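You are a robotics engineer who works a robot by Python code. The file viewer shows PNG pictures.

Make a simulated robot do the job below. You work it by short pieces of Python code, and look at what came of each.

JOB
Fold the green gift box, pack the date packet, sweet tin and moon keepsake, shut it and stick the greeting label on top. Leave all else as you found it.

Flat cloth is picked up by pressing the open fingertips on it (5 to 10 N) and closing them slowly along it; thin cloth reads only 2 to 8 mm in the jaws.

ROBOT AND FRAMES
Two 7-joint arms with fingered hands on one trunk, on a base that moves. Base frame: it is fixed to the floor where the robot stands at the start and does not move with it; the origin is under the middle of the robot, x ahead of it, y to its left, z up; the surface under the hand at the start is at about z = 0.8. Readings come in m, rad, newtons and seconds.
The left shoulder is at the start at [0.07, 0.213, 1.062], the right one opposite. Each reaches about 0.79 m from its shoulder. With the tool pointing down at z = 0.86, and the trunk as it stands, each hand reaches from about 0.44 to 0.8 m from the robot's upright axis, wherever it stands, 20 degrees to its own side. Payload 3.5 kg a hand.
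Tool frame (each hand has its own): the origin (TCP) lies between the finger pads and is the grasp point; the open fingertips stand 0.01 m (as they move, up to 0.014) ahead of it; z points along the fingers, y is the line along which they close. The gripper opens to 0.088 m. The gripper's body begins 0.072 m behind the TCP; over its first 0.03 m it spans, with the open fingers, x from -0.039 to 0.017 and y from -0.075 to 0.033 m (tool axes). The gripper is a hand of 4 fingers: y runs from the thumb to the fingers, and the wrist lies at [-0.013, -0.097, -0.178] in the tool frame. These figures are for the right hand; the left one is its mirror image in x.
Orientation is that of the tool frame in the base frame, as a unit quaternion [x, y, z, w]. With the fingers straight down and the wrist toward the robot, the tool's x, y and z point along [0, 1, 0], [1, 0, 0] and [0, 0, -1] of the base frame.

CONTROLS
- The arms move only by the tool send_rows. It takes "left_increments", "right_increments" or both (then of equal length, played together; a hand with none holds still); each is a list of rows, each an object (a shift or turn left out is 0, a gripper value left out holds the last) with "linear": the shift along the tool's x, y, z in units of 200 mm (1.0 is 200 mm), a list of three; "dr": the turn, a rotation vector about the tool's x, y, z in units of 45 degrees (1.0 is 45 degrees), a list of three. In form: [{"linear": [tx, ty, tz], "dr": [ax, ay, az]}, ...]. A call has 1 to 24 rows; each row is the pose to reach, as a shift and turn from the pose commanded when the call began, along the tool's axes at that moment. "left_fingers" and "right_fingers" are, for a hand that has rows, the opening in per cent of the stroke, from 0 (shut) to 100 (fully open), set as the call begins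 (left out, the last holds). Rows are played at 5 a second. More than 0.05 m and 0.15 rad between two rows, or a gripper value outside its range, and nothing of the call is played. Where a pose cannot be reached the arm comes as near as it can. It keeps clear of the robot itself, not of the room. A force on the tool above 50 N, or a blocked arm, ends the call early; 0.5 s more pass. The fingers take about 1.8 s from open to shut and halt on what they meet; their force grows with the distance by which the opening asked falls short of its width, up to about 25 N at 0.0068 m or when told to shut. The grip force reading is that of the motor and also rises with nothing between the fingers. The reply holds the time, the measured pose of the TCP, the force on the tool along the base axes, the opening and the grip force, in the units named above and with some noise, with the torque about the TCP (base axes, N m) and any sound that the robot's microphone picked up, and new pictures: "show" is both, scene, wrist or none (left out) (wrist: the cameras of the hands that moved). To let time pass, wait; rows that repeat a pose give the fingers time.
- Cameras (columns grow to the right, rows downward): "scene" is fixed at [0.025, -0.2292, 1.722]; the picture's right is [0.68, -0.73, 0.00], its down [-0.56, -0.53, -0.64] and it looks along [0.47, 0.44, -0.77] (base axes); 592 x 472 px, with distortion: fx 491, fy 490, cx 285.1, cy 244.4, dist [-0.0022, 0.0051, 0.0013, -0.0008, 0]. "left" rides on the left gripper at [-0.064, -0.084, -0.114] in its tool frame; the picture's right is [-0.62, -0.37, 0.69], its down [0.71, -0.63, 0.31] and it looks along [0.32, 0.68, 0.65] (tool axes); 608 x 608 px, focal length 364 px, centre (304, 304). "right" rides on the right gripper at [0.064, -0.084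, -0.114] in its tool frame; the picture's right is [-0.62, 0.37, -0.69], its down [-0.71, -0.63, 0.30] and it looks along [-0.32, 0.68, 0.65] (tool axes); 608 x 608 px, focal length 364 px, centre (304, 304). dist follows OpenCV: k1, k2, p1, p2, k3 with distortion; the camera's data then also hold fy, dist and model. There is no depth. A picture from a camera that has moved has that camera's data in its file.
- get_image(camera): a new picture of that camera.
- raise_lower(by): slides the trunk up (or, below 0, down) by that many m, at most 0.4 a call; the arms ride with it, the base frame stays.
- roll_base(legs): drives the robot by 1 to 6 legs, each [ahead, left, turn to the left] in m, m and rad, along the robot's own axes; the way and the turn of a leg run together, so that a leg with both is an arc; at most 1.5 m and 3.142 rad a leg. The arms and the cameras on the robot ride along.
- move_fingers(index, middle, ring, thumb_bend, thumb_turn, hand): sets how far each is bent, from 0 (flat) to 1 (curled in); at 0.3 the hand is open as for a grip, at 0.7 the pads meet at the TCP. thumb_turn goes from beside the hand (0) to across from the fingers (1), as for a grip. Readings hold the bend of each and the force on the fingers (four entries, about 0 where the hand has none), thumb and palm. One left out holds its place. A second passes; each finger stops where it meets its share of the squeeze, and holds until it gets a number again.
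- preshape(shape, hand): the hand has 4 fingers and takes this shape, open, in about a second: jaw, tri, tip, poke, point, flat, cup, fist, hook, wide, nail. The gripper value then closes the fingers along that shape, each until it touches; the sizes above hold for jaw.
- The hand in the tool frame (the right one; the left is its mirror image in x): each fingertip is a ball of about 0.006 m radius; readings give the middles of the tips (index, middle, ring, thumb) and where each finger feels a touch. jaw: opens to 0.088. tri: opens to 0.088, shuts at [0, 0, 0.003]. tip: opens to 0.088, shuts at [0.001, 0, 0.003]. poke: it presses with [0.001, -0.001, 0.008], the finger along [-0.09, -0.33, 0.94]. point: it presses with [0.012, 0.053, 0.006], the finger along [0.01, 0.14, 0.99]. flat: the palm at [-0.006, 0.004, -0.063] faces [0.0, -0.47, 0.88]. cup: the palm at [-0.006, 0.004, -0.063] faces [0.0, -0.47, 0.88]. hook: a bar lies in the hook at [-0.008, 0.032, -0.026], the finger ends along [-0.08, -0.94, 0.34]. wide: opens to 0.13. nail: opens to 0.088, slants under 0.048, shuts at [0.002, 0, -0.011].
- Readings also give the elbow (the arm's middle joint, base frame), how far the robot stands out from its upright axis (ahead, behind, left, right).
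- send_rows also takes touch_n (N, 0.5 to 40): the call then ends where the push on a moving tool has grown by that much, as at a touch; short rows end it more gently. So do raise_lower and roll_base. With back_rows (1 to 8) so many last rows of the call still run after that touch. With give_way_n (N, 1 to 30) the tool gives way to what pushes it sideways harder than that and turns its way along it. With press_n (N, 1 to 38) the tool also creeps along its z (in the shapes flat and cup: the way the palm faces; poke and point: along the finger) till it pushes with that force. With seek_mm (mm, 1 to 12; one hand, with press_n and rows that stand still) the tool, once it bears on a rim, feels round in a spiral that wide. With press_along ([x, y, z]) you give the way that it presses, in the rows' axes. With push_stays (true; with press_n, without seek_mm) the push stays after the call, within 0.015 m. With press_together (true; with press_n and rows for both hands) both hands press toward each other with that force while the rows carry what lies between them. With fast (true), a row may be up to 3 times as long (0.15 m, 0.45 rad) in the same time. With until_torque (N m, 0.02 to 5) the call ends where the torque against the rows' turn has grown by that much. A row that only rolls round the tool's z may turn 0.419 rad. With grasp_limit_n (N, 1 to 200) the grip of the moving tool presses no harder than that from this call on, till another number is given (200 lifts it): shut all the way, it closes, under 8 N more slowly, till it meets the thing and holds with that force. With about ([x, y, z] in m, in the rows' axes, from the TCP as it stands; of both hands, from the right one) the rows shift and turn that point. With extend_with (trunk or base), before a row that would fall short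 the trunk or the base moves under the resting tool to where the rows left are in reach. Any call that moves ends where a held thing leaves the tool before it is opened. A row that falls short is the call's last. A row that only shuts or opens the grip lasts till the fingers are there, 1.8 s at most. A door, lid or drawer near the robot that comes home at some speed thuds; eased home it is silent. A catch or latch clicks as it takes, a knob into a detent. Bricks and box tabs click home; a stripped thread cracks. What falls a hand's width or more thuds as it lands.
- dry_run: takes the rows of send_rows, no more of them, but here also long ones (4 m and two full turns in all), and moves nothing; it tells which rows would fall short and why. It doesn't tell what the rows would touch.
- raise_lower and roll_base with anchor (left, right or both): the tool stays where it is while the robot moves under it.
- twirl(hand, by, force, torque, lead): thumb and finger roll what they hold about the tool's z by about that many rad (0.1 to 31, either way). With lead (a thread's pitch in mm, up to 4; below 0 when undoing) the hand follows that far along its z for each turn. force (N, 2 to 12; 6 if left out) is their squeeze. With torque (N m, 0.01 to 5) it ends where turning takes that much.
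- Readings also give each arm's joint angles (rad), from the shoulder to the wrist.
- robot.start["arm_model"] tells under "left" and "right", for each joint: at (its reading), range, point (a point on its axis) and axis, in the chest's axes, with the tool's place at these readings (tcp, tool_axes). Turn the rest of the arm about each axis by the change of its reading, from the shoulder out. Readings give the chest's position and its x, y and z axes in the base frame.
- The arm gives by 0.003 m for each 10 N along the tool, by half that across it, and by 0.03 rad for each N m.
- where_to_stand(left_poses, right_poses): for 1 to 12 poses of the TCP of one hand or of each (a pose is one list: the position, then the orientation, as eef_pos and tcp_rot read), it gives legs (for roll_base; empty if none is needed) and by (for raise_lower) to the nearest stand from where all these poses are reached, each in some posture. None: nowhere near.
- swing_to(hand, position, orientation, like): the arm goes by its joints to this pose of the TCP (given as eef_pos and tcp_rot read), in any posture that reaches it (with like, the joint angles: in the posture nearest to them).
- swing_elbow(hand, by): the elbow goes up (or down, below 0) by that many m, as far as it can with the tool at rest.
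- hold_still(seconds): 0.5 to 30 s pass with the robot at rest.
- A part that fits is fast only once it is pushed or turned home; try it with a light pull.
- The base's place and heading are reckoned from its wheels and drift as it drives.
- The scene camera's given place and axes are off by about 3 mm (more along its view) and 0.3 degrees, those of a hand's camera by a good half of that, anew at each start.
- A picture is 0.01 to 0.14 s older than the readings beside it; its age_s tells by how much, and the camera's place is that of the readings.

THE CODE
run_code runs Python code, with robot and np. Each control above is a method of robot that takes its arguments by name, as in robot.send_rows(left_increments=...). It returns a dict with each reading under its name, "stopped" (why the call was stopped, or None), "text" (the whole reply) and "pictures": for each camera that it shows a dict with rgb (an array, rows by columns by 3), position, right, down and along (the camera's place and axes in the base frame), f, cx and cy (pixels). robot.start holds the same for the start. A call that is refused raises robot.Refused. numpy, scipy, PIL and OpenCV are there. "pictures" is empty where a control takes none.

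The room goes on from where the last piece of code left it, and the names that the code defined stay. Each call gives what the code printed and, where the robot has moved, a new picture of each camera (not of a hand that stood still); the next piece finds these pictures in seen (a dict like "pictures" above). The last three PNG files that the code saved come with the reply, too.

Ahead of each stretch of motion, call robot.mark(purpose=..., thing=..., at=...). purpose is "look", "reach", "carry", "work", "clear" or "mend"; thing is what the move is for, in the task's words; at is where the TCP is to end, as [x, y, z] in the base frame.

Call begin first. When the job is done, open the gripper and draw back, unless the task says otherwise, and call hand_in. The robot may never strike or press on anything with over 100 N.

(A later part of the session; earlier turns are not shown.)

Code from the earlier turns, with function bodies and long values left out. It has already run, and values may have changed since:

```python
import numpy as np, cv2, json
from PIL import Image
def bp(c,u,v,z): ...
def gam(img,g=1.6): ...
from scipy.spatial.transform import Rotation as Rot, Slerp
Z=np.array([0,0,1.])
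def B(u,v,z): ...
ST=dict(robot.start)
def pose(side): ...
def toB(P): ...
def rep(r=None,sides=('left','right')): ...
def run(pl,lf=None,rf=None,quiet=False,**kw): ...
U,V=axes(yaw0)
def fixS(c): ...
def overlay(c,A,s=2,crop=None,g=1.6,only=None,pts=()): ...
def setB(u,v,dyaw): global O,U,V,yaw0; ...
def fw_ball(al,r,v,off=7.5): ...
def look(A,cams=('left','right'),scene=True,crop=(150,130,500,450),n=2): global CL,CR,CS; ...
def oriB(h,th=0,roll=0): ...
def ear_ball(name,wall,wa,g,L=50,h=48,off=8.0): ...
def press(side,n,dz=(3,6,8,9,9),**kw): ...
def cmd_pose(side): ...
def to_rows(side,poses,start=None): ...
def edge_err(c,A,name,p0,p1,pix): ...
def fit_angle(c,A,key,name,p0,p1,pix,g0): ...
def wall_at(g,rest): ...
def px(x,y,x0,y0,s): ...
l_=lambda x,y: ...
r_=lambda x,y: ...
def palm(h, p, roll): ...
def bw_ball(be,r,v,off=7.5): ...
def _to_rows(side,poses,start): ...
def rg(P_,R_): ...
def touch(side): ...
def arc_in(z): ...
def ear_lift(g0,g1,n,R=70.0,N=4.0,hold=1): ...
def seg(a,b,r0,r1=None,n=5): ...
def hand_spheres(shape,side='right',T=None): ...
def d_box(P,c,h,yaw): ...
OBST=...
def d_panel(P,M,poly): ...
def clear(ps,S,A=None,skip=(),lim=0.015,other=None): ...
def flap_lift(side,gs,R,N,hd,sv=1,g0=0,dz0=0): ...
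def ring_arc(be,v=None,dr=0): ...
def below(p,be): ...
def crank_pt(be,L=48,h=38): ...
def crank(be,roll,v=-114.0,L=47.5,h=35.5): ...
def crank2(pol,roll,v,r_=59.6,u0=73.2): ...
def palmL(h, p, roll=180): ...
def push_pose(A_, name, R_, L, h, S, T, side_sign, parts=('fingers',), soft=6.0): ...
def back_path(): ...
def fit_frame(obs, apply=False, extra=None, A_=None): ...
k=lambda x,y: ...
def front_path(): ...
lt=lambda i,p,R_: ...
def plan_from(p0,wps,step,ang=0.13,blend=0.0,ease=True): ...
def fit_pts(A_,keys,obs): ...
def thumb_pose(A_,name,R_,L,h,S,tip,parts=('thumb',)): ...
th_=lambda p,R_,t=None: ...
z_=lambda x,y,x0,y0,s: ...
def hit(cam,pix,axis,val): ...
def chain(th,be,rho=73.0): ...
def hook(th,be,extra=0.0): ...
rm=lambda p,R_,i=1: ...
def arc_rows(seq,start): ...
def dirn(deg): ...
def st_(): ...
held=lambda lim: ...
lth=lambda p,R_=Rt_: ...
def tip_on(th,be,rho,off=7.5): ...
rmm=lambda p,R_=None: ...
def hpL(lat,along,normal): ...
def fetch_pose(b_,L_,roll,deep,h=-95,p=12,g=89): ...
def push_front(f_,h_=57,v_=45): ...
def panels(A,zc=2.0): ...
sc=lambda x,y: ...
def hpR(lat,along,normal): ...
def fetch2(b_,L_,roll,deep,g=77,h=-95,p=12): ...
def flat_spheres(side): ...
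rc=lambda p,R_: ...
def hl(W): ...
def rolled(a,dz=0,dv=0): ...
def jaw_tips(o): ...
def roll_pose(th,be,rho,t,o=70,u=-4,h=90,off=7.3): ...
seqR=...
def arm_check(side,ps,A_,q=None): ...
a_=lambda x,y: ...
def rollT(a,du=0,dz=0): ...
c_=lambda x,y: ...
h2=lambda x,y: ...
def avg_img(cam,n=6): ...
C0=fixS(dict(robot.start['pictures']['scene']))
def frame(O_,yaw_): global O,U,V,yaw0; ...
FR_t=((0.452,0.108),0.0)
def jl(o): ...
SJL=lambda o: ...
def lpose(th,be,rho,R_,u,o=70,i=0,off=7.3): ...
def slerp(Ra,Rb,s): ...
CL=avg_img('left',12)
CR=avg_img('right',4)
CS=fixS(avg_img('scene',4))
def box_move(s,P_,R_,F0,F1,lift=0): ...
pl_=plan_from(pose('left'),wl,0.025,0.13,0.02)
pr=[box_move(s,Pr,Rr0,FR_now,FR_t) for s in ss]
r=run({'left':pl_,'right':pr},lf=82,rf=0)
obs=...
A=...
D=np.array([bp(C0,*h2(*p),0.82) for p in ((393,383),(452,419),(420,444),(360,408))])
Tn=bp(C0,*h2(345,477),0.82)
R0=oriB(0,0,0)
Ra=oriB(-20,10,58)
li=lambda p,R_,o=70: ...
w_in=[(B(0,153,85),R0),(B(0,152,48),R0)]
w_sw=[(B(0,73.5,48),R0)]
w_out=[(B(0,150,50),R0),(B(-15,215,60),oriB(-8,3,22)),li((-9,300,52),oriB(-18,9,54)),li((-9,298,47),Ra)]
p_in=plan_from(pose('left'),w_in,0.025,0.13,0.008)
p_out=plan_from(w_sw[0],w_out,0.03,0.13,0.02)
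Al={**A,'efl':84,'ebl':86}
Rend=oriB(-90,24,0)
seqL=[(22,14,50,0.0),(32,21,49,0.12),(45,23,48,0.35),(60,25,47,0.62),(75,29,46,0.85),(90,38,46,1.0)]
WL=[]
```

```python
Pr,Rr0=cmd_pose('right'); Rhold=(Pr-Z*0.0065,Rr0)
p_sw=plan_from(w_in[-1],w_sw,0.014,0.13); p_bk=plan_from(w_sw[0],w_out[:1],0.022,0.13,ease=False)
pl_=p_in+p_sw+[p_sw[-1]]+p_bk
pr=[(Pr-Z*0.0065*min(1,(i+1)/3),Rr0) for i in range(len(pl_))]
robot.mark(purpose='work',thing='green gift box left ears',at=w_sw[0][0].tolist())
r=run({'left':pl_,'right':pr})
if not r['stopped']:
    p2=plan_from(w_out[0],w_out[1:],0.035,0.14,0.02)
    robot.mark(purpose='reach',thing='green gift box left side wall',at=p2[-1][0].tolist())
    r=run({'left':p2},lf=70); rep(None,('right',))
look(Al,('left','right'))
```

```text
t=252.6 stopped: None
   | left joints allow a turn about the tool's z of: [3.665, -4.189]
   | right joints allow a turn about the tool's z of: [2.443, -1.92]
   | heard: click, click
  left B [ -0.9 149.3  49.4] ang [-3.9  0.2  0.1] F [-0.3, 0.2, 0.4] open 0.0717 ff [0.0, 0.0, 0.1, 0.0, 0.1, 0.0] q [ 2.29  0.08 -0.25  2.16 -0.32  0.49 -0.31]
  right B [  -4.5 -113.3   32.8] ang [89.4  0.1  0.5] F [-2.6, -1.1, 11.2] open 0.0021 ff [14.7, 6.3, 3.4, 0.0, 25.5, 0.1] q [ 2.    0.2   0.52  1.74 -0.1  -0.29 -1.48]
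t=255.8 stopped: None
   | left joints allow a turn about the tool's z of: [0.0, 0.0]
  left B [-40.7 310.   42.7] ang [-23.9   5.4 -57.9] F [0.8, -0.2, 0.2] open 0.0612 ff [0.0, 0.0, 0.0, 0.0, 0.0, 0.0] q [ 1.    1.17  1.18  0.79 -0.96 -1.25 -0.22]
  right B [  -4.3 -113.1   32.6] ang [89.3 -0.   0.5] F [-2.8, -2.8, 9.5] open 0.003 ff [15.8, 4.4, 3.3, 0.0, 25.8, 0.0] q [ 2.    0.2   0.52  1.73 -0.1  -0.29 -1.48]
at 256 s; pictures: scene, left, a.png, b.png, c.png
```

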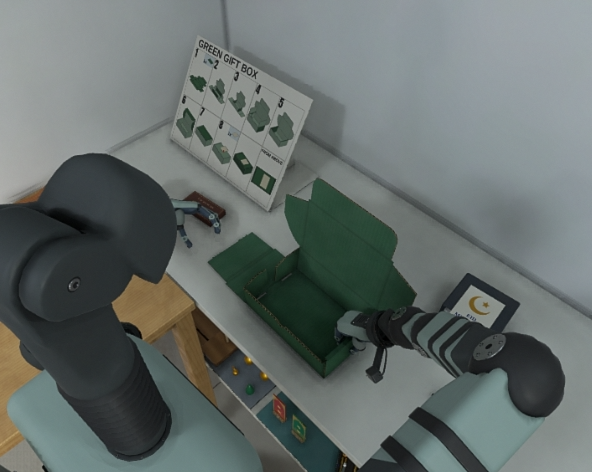

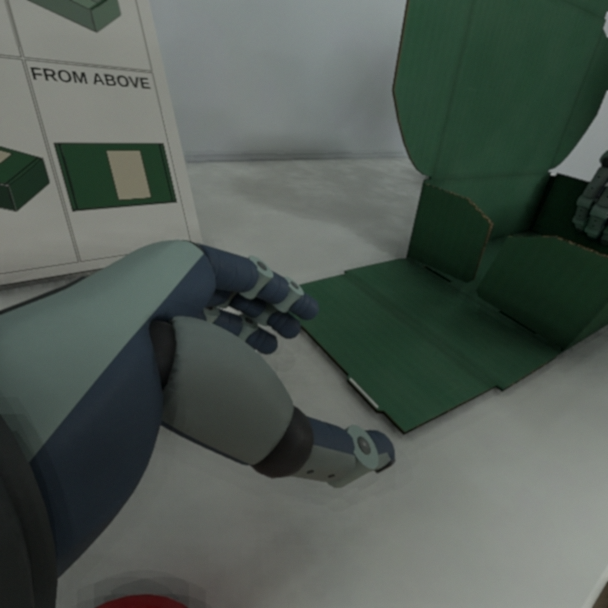

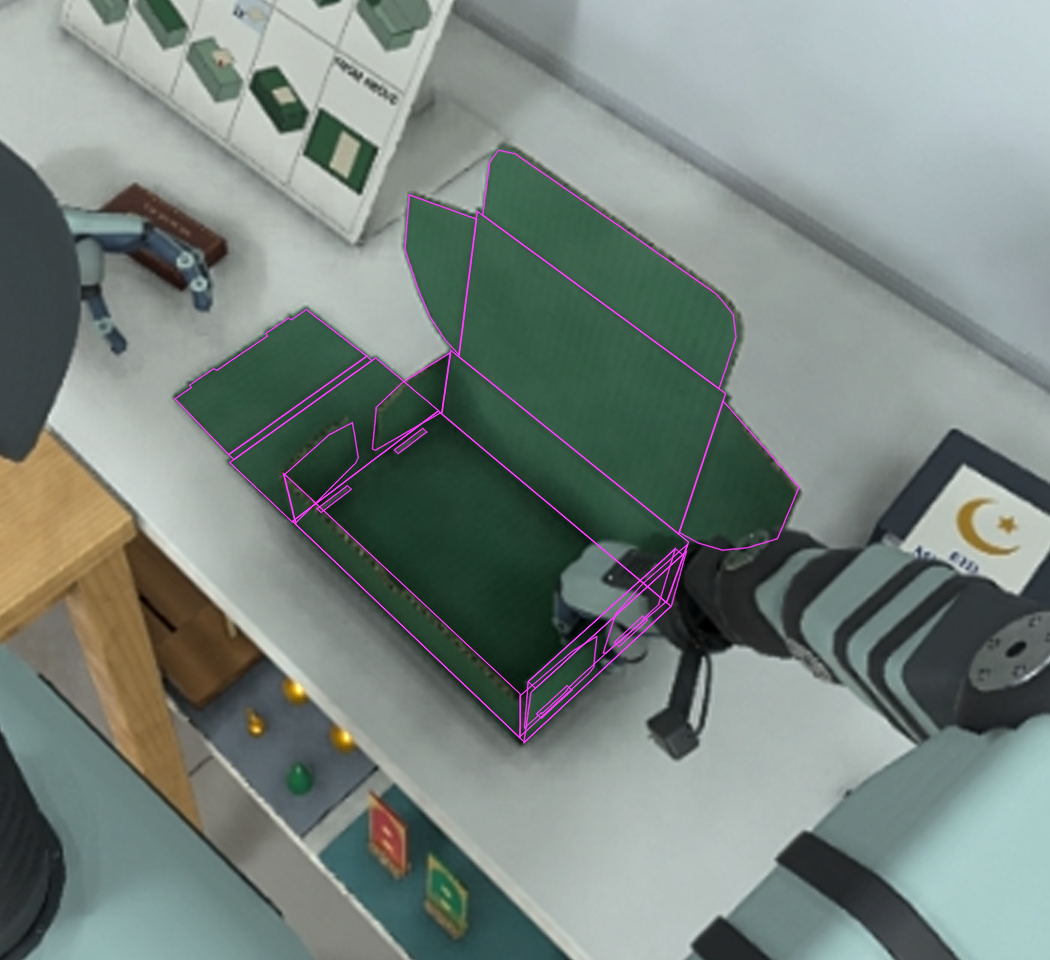

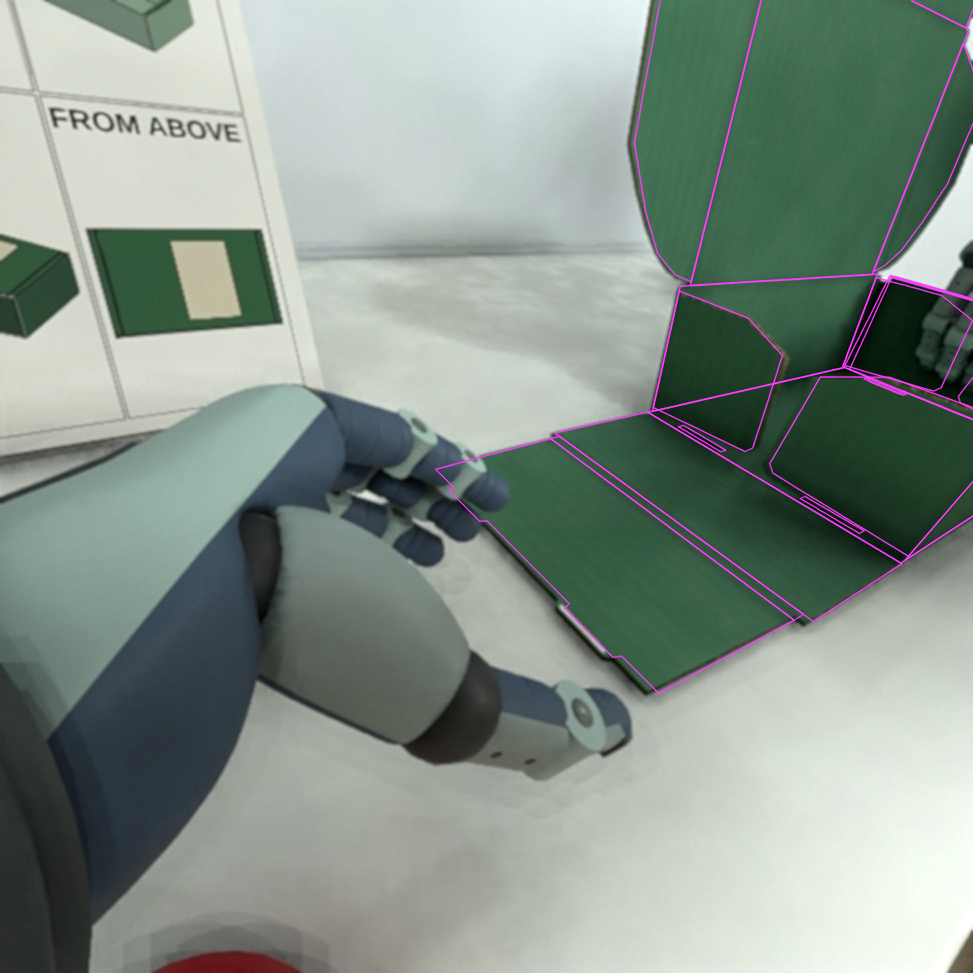

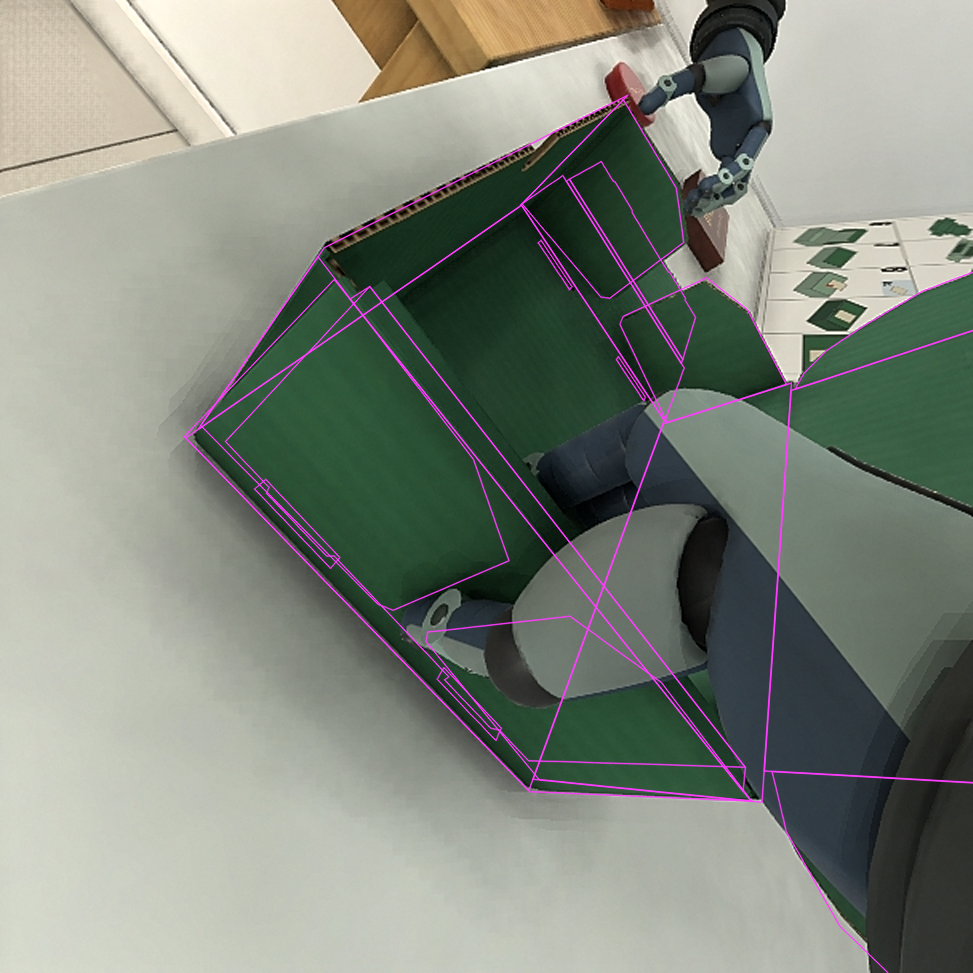

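```python
CL=avg_img('left',8)
Image.fromarray(cv2.resize(gam(CL['rgb'],1.8)[120:230,40:190],None,fx=8,fy=8,interpolation=cv2.INTER_CUBIC)).save('a.png')
Image.fromarray(cv2.resize(gam(CL['rgb'],1.8)[0:300,0:220],None,fx=4,fy=4,interpolation=cv2.INTER_CUBIC)).save('b.png')
print(ST['left_joint angles'])
```

```text
[1.0, 1.173, 1.178, 0.787, -0.955, -1.248, -0.218]
at 256 s; pictures: a.png, b.png
```

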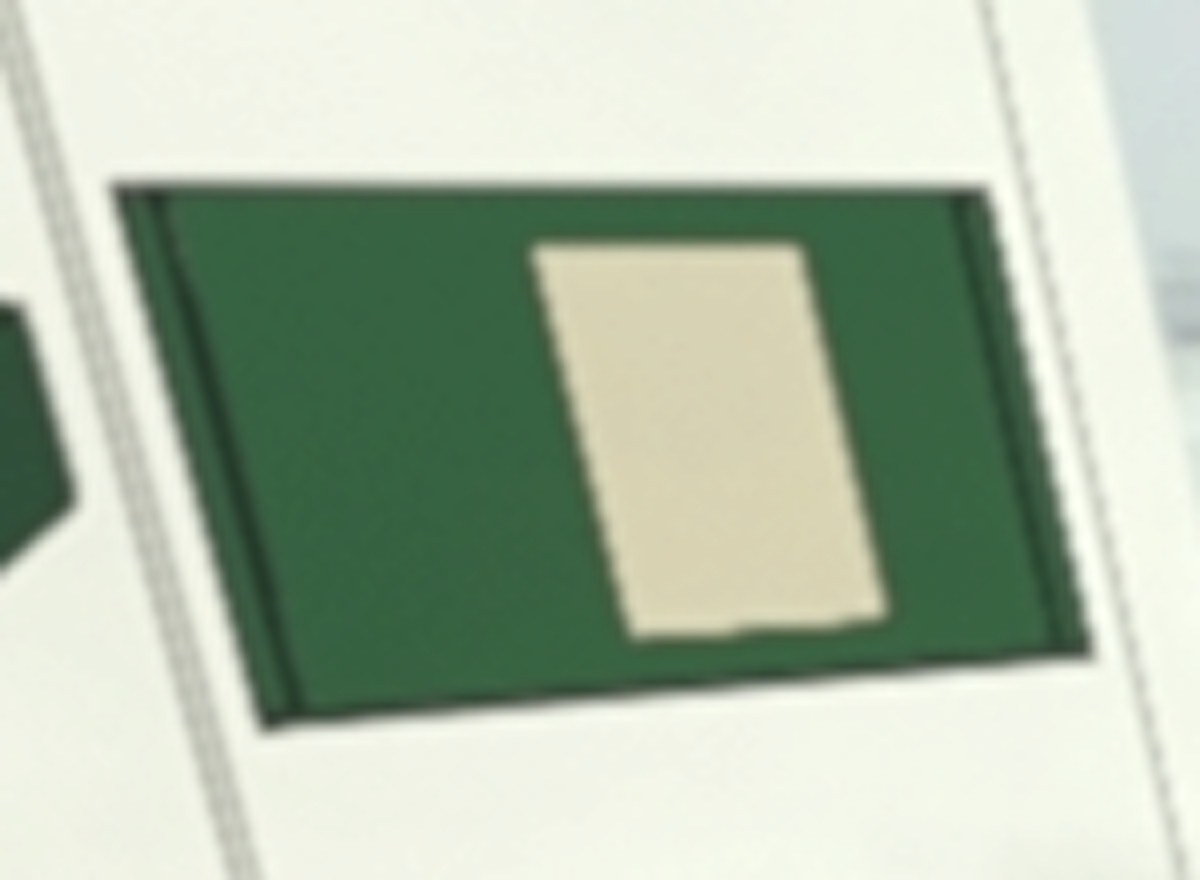

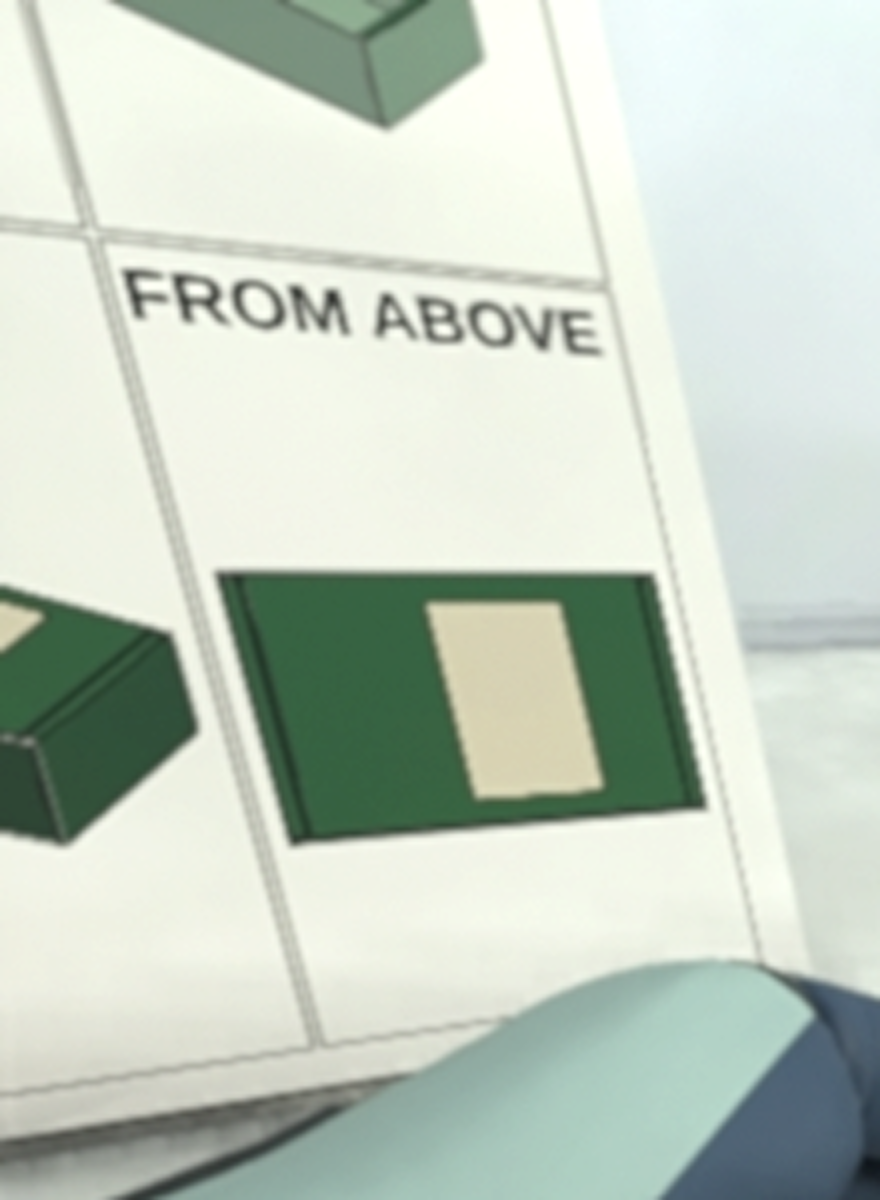

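```python
src=np.float32([(110,183),(988,188),(1096,659),(263,731)]); dst=np.float32([(120,76),(-120,76),(-120,-76),(120,-76)])
H=cv2.getPerspectiveTransform(src,dst)
q_=cv2.perspectiveTransform(np.float32([[(529,243),(801,244),(889,617),(631,640),(158,195),(960,198),(295,710),(1058,645)]]),H)[0]; print(np.round(q_,1),q_[:4].mean(0))
```

```text
[[  18.7   59.3]
 [ -58.3   58.7]
 [ -57.7  -57.3]
 [  18.6  -58.4]
 [ 109.5   72.8]
 [-110.4   72.8]
 [ 110.8  -70.9]
 [-108.7  -70.4]] [-19.6573   0.5823]
at 256 s; pictures: none, as the robot has not moved
```

```python
LABEL_V=-19.7
Pr,Rr0=cmd_pose('right'); Pm=pose('right')[0]; pvt=B(0,-119.5,0); dzp=Pr-Pm
def tiltR(a):
    Rm=Rot.from_rotvec(U*np.radians(a)).as_matrix(); return (pvt+Rm@(Pm-pvt)+dzp,Rm@Rr0)
print(np.round(dzp*1000,1))
pr=[tiltR(a) for a in (1.5,4.5,8,11,13)]
robot.mark(purpose='work',thing='green gift box',at=pr[-1][0].tolist())
r=run({'right':pr}); print(touch('right'))
_panels1=panels
def panels(A,zc=2.0):
    out=_panels1(A,zc); t=A.get('tl_up',0)
    if t:
        G=np.eye(4); G[:3,:3]=Rot.from_euler('x',t,degrees=True).as_matrix(); c=np.array([0,-119.5,0.]); G[:3,3]=c-G[:3,:3]@c
        out={k_:(G@M,p) for k_,(M,p) in out.items()}
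    return out
A=dict(Al); look({**A,'tl_up':12},('left','right'))
```

```text
[ 0.4  0.4 -2.8]
t=257.2 stopped: None
   | right joints allow a turn about the tool's z of: [5.411, -1.92]
  right B [  -2.7 -119.5   33.8] ang [88.9 13.  -0.8] F [-0.6, 2.1, 7.0] open 0.0022 ff [17.0, 4.8, 4.7, 0.0, 23.9, 0.0] q [ 1.9   0.36  0.5   1.75 -0.29 -0.3  -1.62]
[[-8.7, -114.2, 31.7], [4.7, -114.5, 31.6], [18.9, -116.5, 35.0], [-2.4, -123.7, 29.7]]
at 257 s; pictures: scene, right, a.png, b.png, c.png
```

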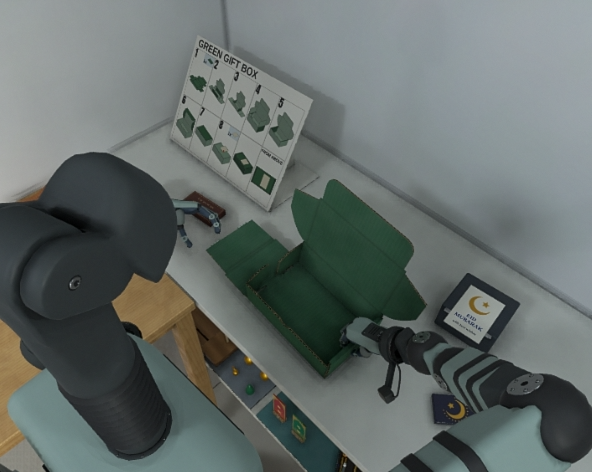

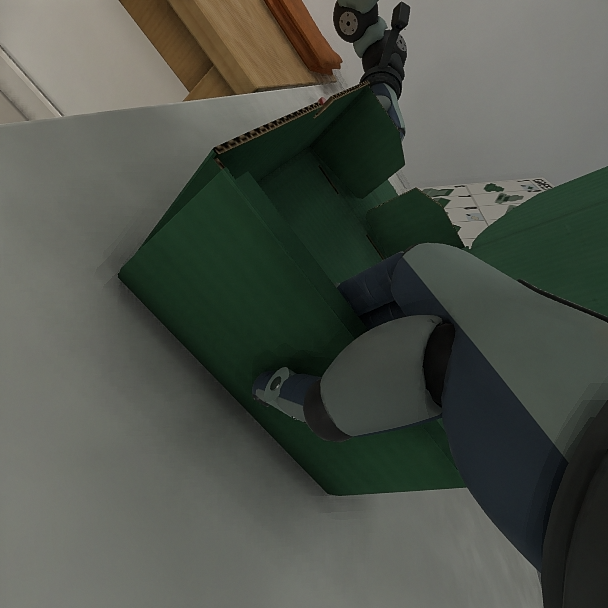

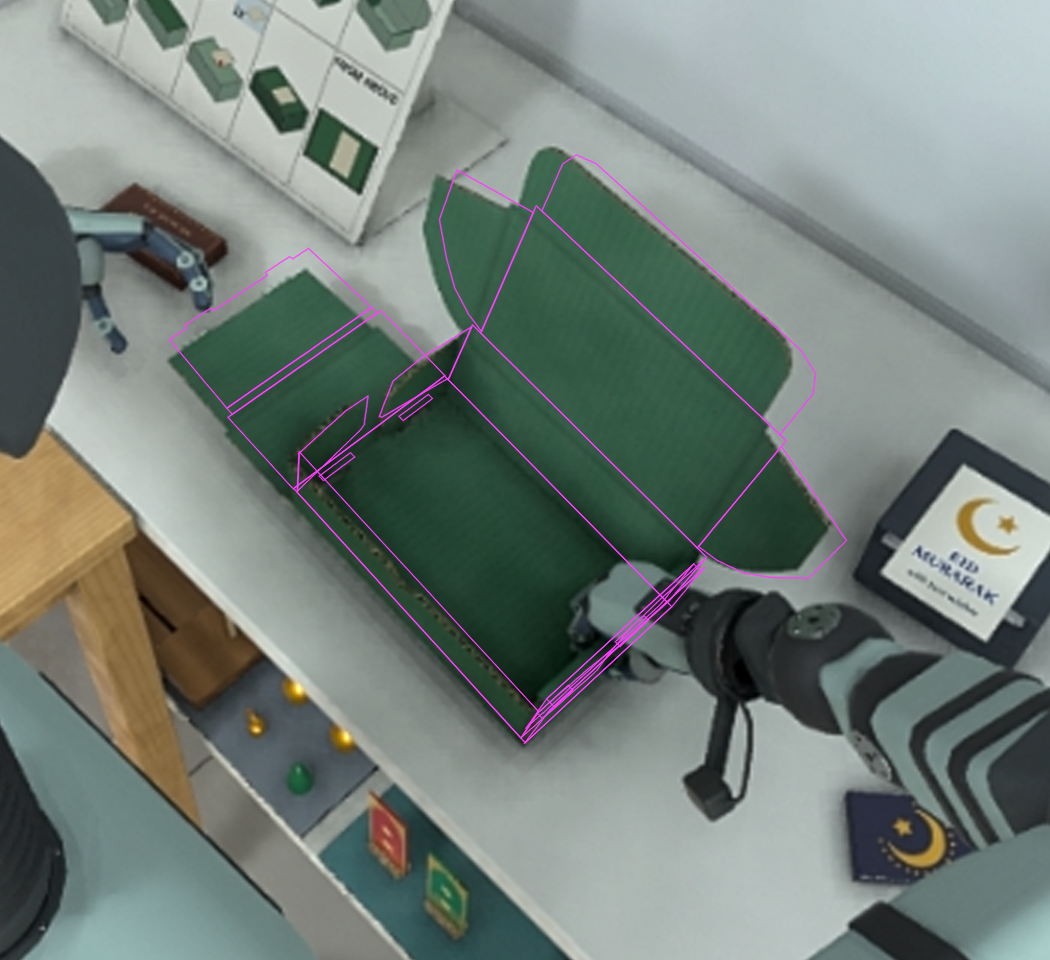

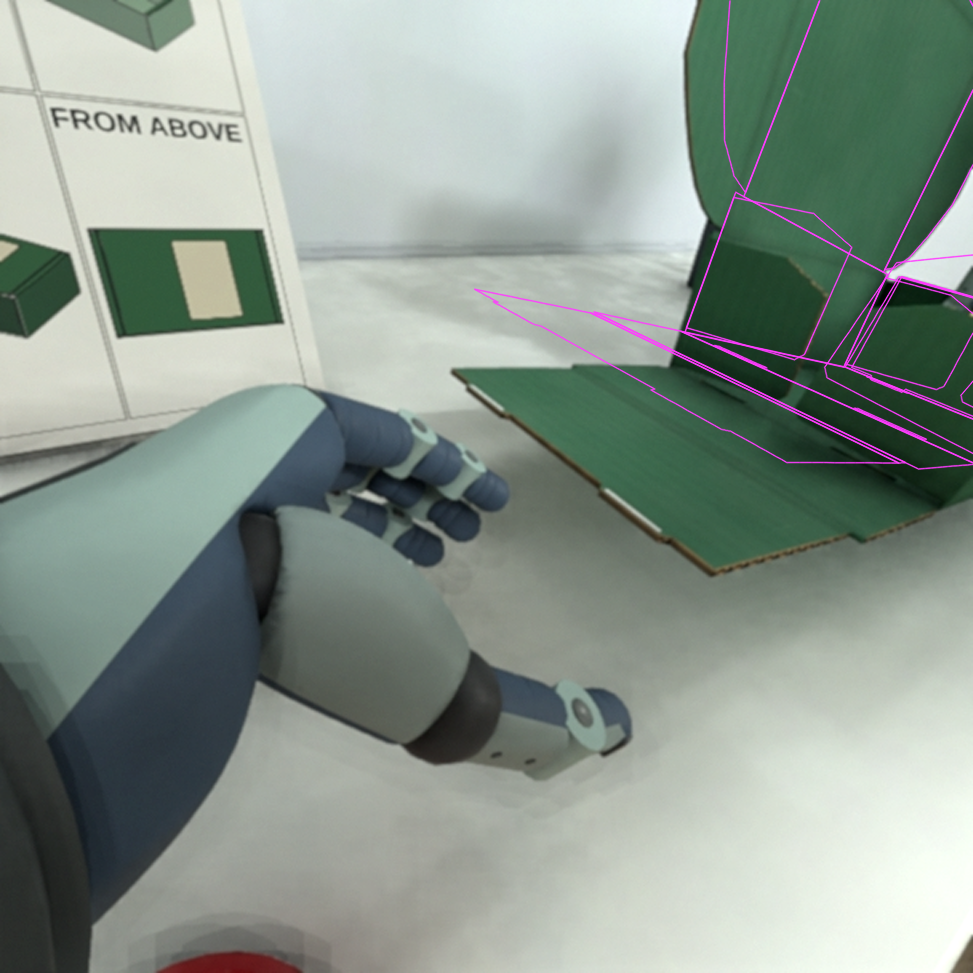

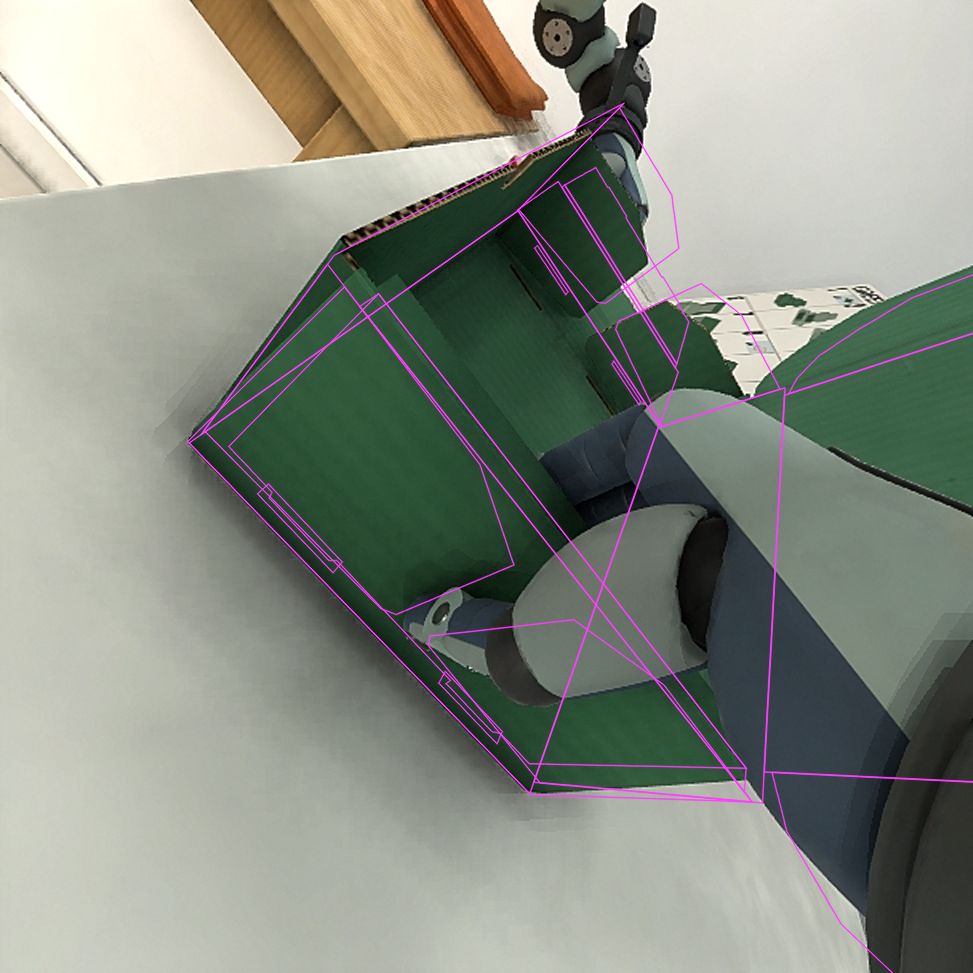

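```python
At=fit_pts({**A,'tl_up':8},['tl_up','du'],[(CL,k(712,575),'il',(71,68,-1)),(CL,k(452,372),'il',(71,-68,0))])
pr=[tiltR(a) for a in (14.5,17,18.5,19)]
pl_=[cmd_pose('left')]*2+plan_from(cmd_pose('left'),[li((-9,280,42),Ra),li((-9,238,41),Ra)],0.016,0.1,0.005)
pr=pr+[pr[-1]]*(len(pl_)-len(pr))
print(clear(pl_[3:],SJL(70),{**At,'tl_up':At['tl_up']+4.5}))
robot.mark(purpose='reach',thing='green gift box left side wall',at=pl_[-1][0].tolist())
r=run({'left':pl_,'right':pr}); print(touch('left'))
look({**A,'tl_up':13},('left',))
```

```text
{'tl_up': np.float64(7.0), 'du': np.float64(1.6)} [[0.4, 0.3], [-0.8, -0.2]]
{'fingers/il': (9, 3)}
t=259.2 stopped: None
   | left joints allow a turn about the tool's z of: [0.0, -2.967]
   | right joints allow a turn about the tool's z of: [5.411, -2.094]
  left B [-42.6 249.9  34. ] ang [-23.9   5.4 -57.9] F [-1.0, -0.3, 0.1] open 0.0612 ff [0.1, 0.0, 0.1, 0.1, 0.0, 0.0] q [ 1.47  1.11  0.38  1.1  -1.15 -0.83 -0.23]
  right B [  -2.8 -120.8   31.3] ang [89.6 19.1 -0.4] F [0.6, 0.4, 9.2] open 0.003 ff [17.3, 5.6, 4.7, 0.0, 24.8, 0.1] q [ 1.84  0.43  0.5   1.72 -0.39 -0.34 -1.67]
[None, None, None, [-92.9, 250.8, 27.8]]
at 259 s; pictures: scene, right, left, a.png, b.png
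```

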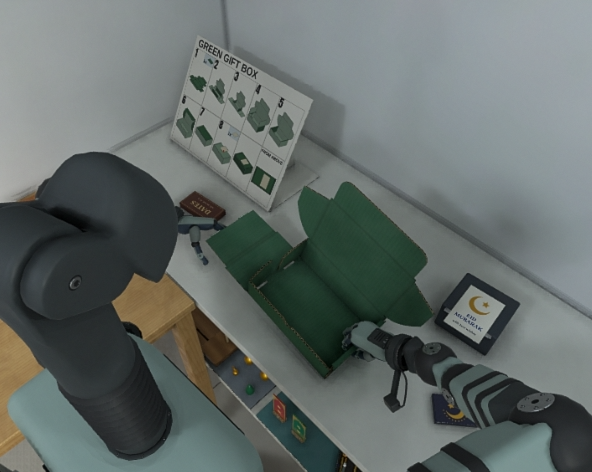

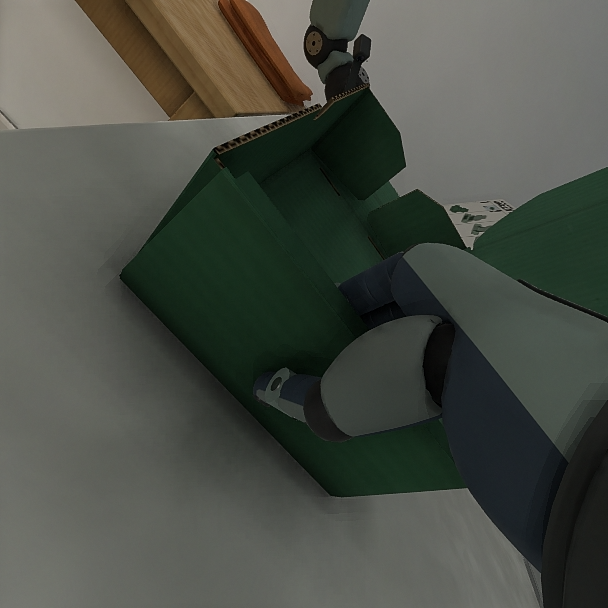

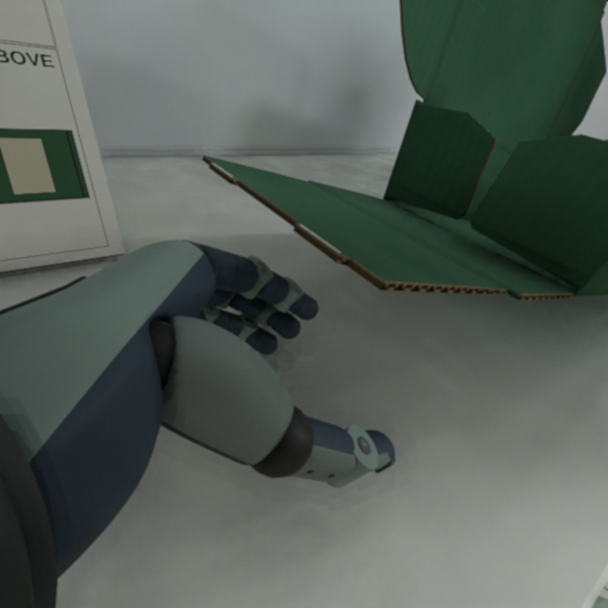

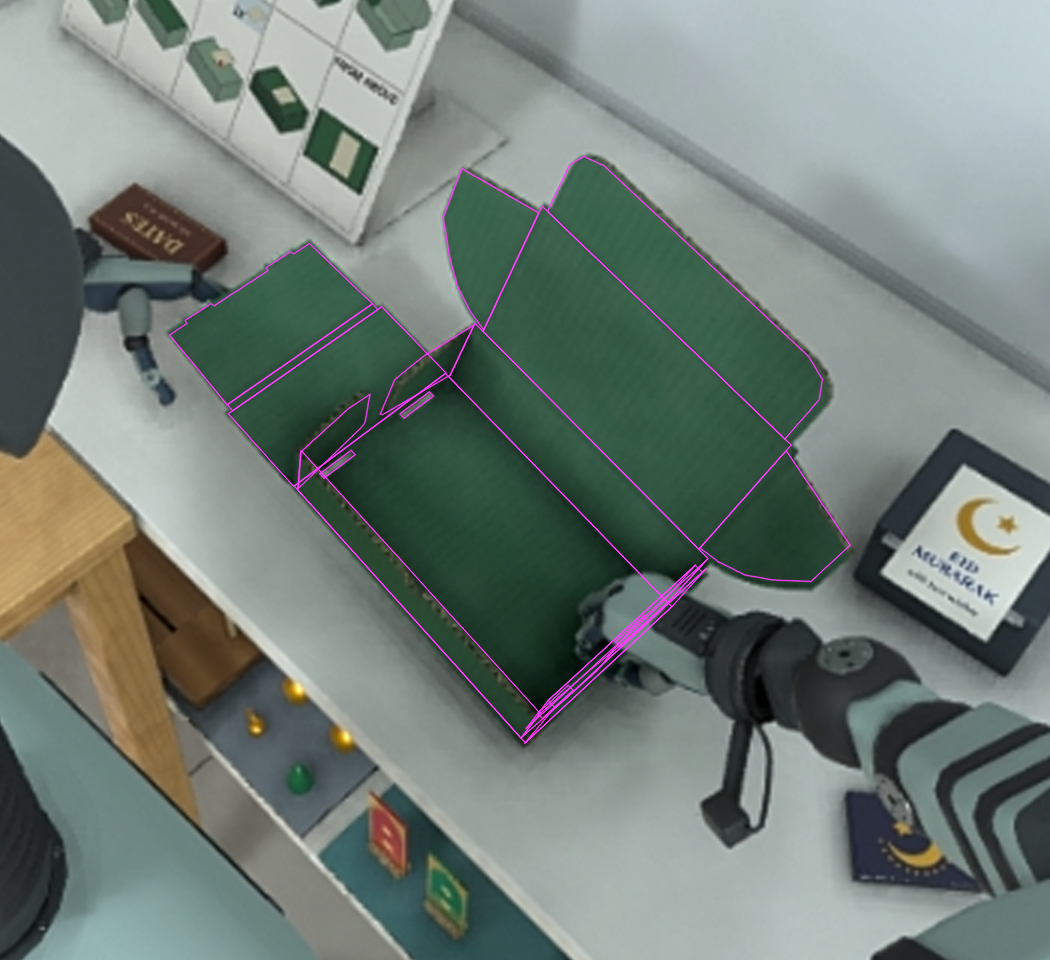

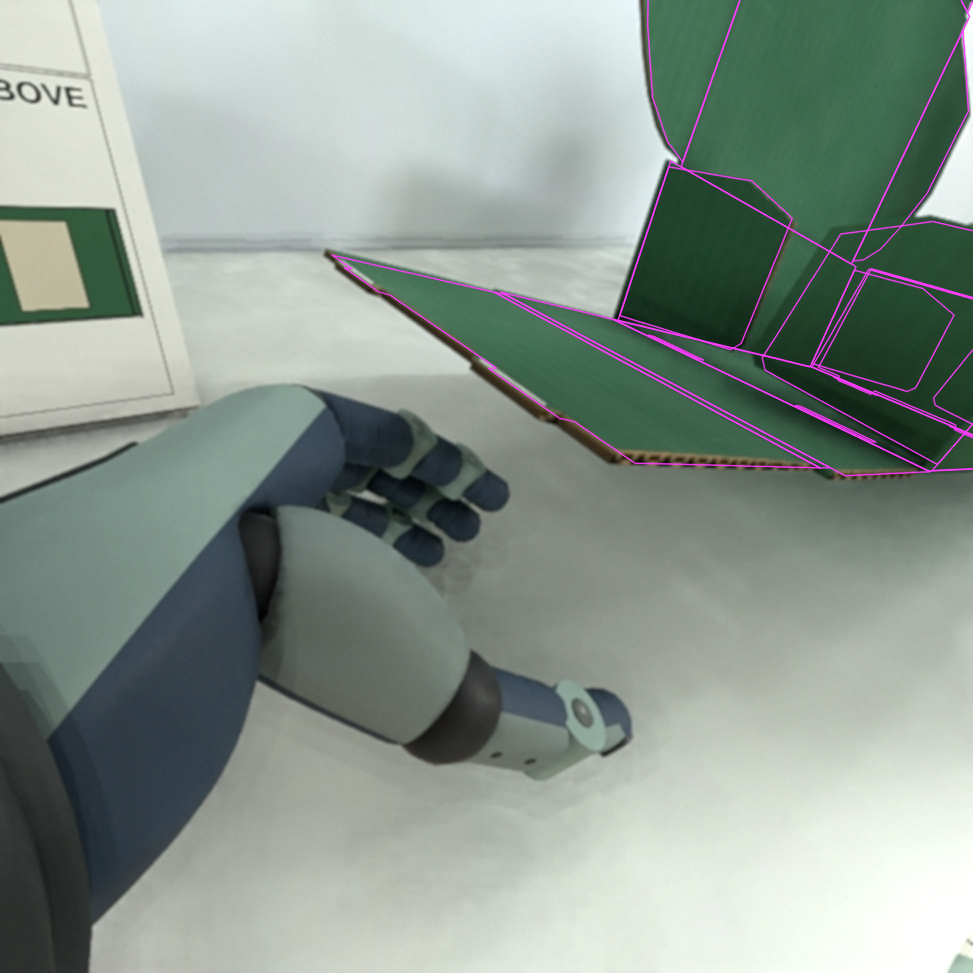

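```python
def holdR(s):
    return (Pm+dzp+(V*0.003-Z*0.0045)*s,Rot.from_rotvec(U*np.radians(-10*s)).as_matrix()@Rr0)
pr=[tiltR(a) for a in (16,11,6,1)]+[holdR(s) for s in (0.35,0.7,1)]
WL2=WL+[lpose(92,60,46,oriB(-90,17,0),-9)]
p2=plan_from(cmd_pose('left'),WL2,0.014,0.12,0.005)
pl_=[cmd_pose('left')]*5+p2; pr=pr+[pr[-1]]*(len(pl_)-len(pr)); print(len(pl_))
print(clear(pr[-1:],hand_spheres('jaw','right'),A,skip=('sr','ir','tr','efr','ebr'),lim=0.02))
robot.mark(purpose='work',thing='green gift box left side wall',at=pl_[-1][0].tolist())
r=run({'left':pl_,'right':pr}); print(touch('left'),touch('right'))
A.update(sl=92,tl=30,il=30,efl=90,ebl=90); look(A,('left','right'))
```

```text
22
{'fingers/base': (13, 0), 'thumb/base': (16, 0)}
t=264.1 stopped: None
   | left joints allow a turn about the tool's z of: [2.094, -5.76]
   | right joints allow a turn about the tool's z of: [1.745, -1.92]
  left B [ -5.8 109.9 102.7] ang [-94.1  17.5  -0.2] F [0.1, 1.7, 1.8] open 0.0612 ff [1.9, 0.3, 0.0, 0.0, 0.0, 0.0] q [ 2.08  0.48 -0.17  1.48 -1.12 -0.79 -1.39]
  right B [  -5.2 -110.7   29.9] ang [ 88.9 -10.    0.8] F [-0.4, -2.6, 15.6] open 0.0018 ff [17.9, 5.7, 1.4, 0.0, 27.9, 0.0] q [ 2.05  0.07  0.53  1.7   0.03 -0.32 -1.38]
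[[-15.6, 67.9, 106.8], [-0.2, 71.9, 104.5], None, None] [[-10.9, -109.6, 27.1], [4.7, -109.7, 27.4], [18.2, -110.7, 30.2], [-4.4, -118.8, 29.8]]
at 264 s; pictures: scene, right, left, a.png, b.png, c.png
```

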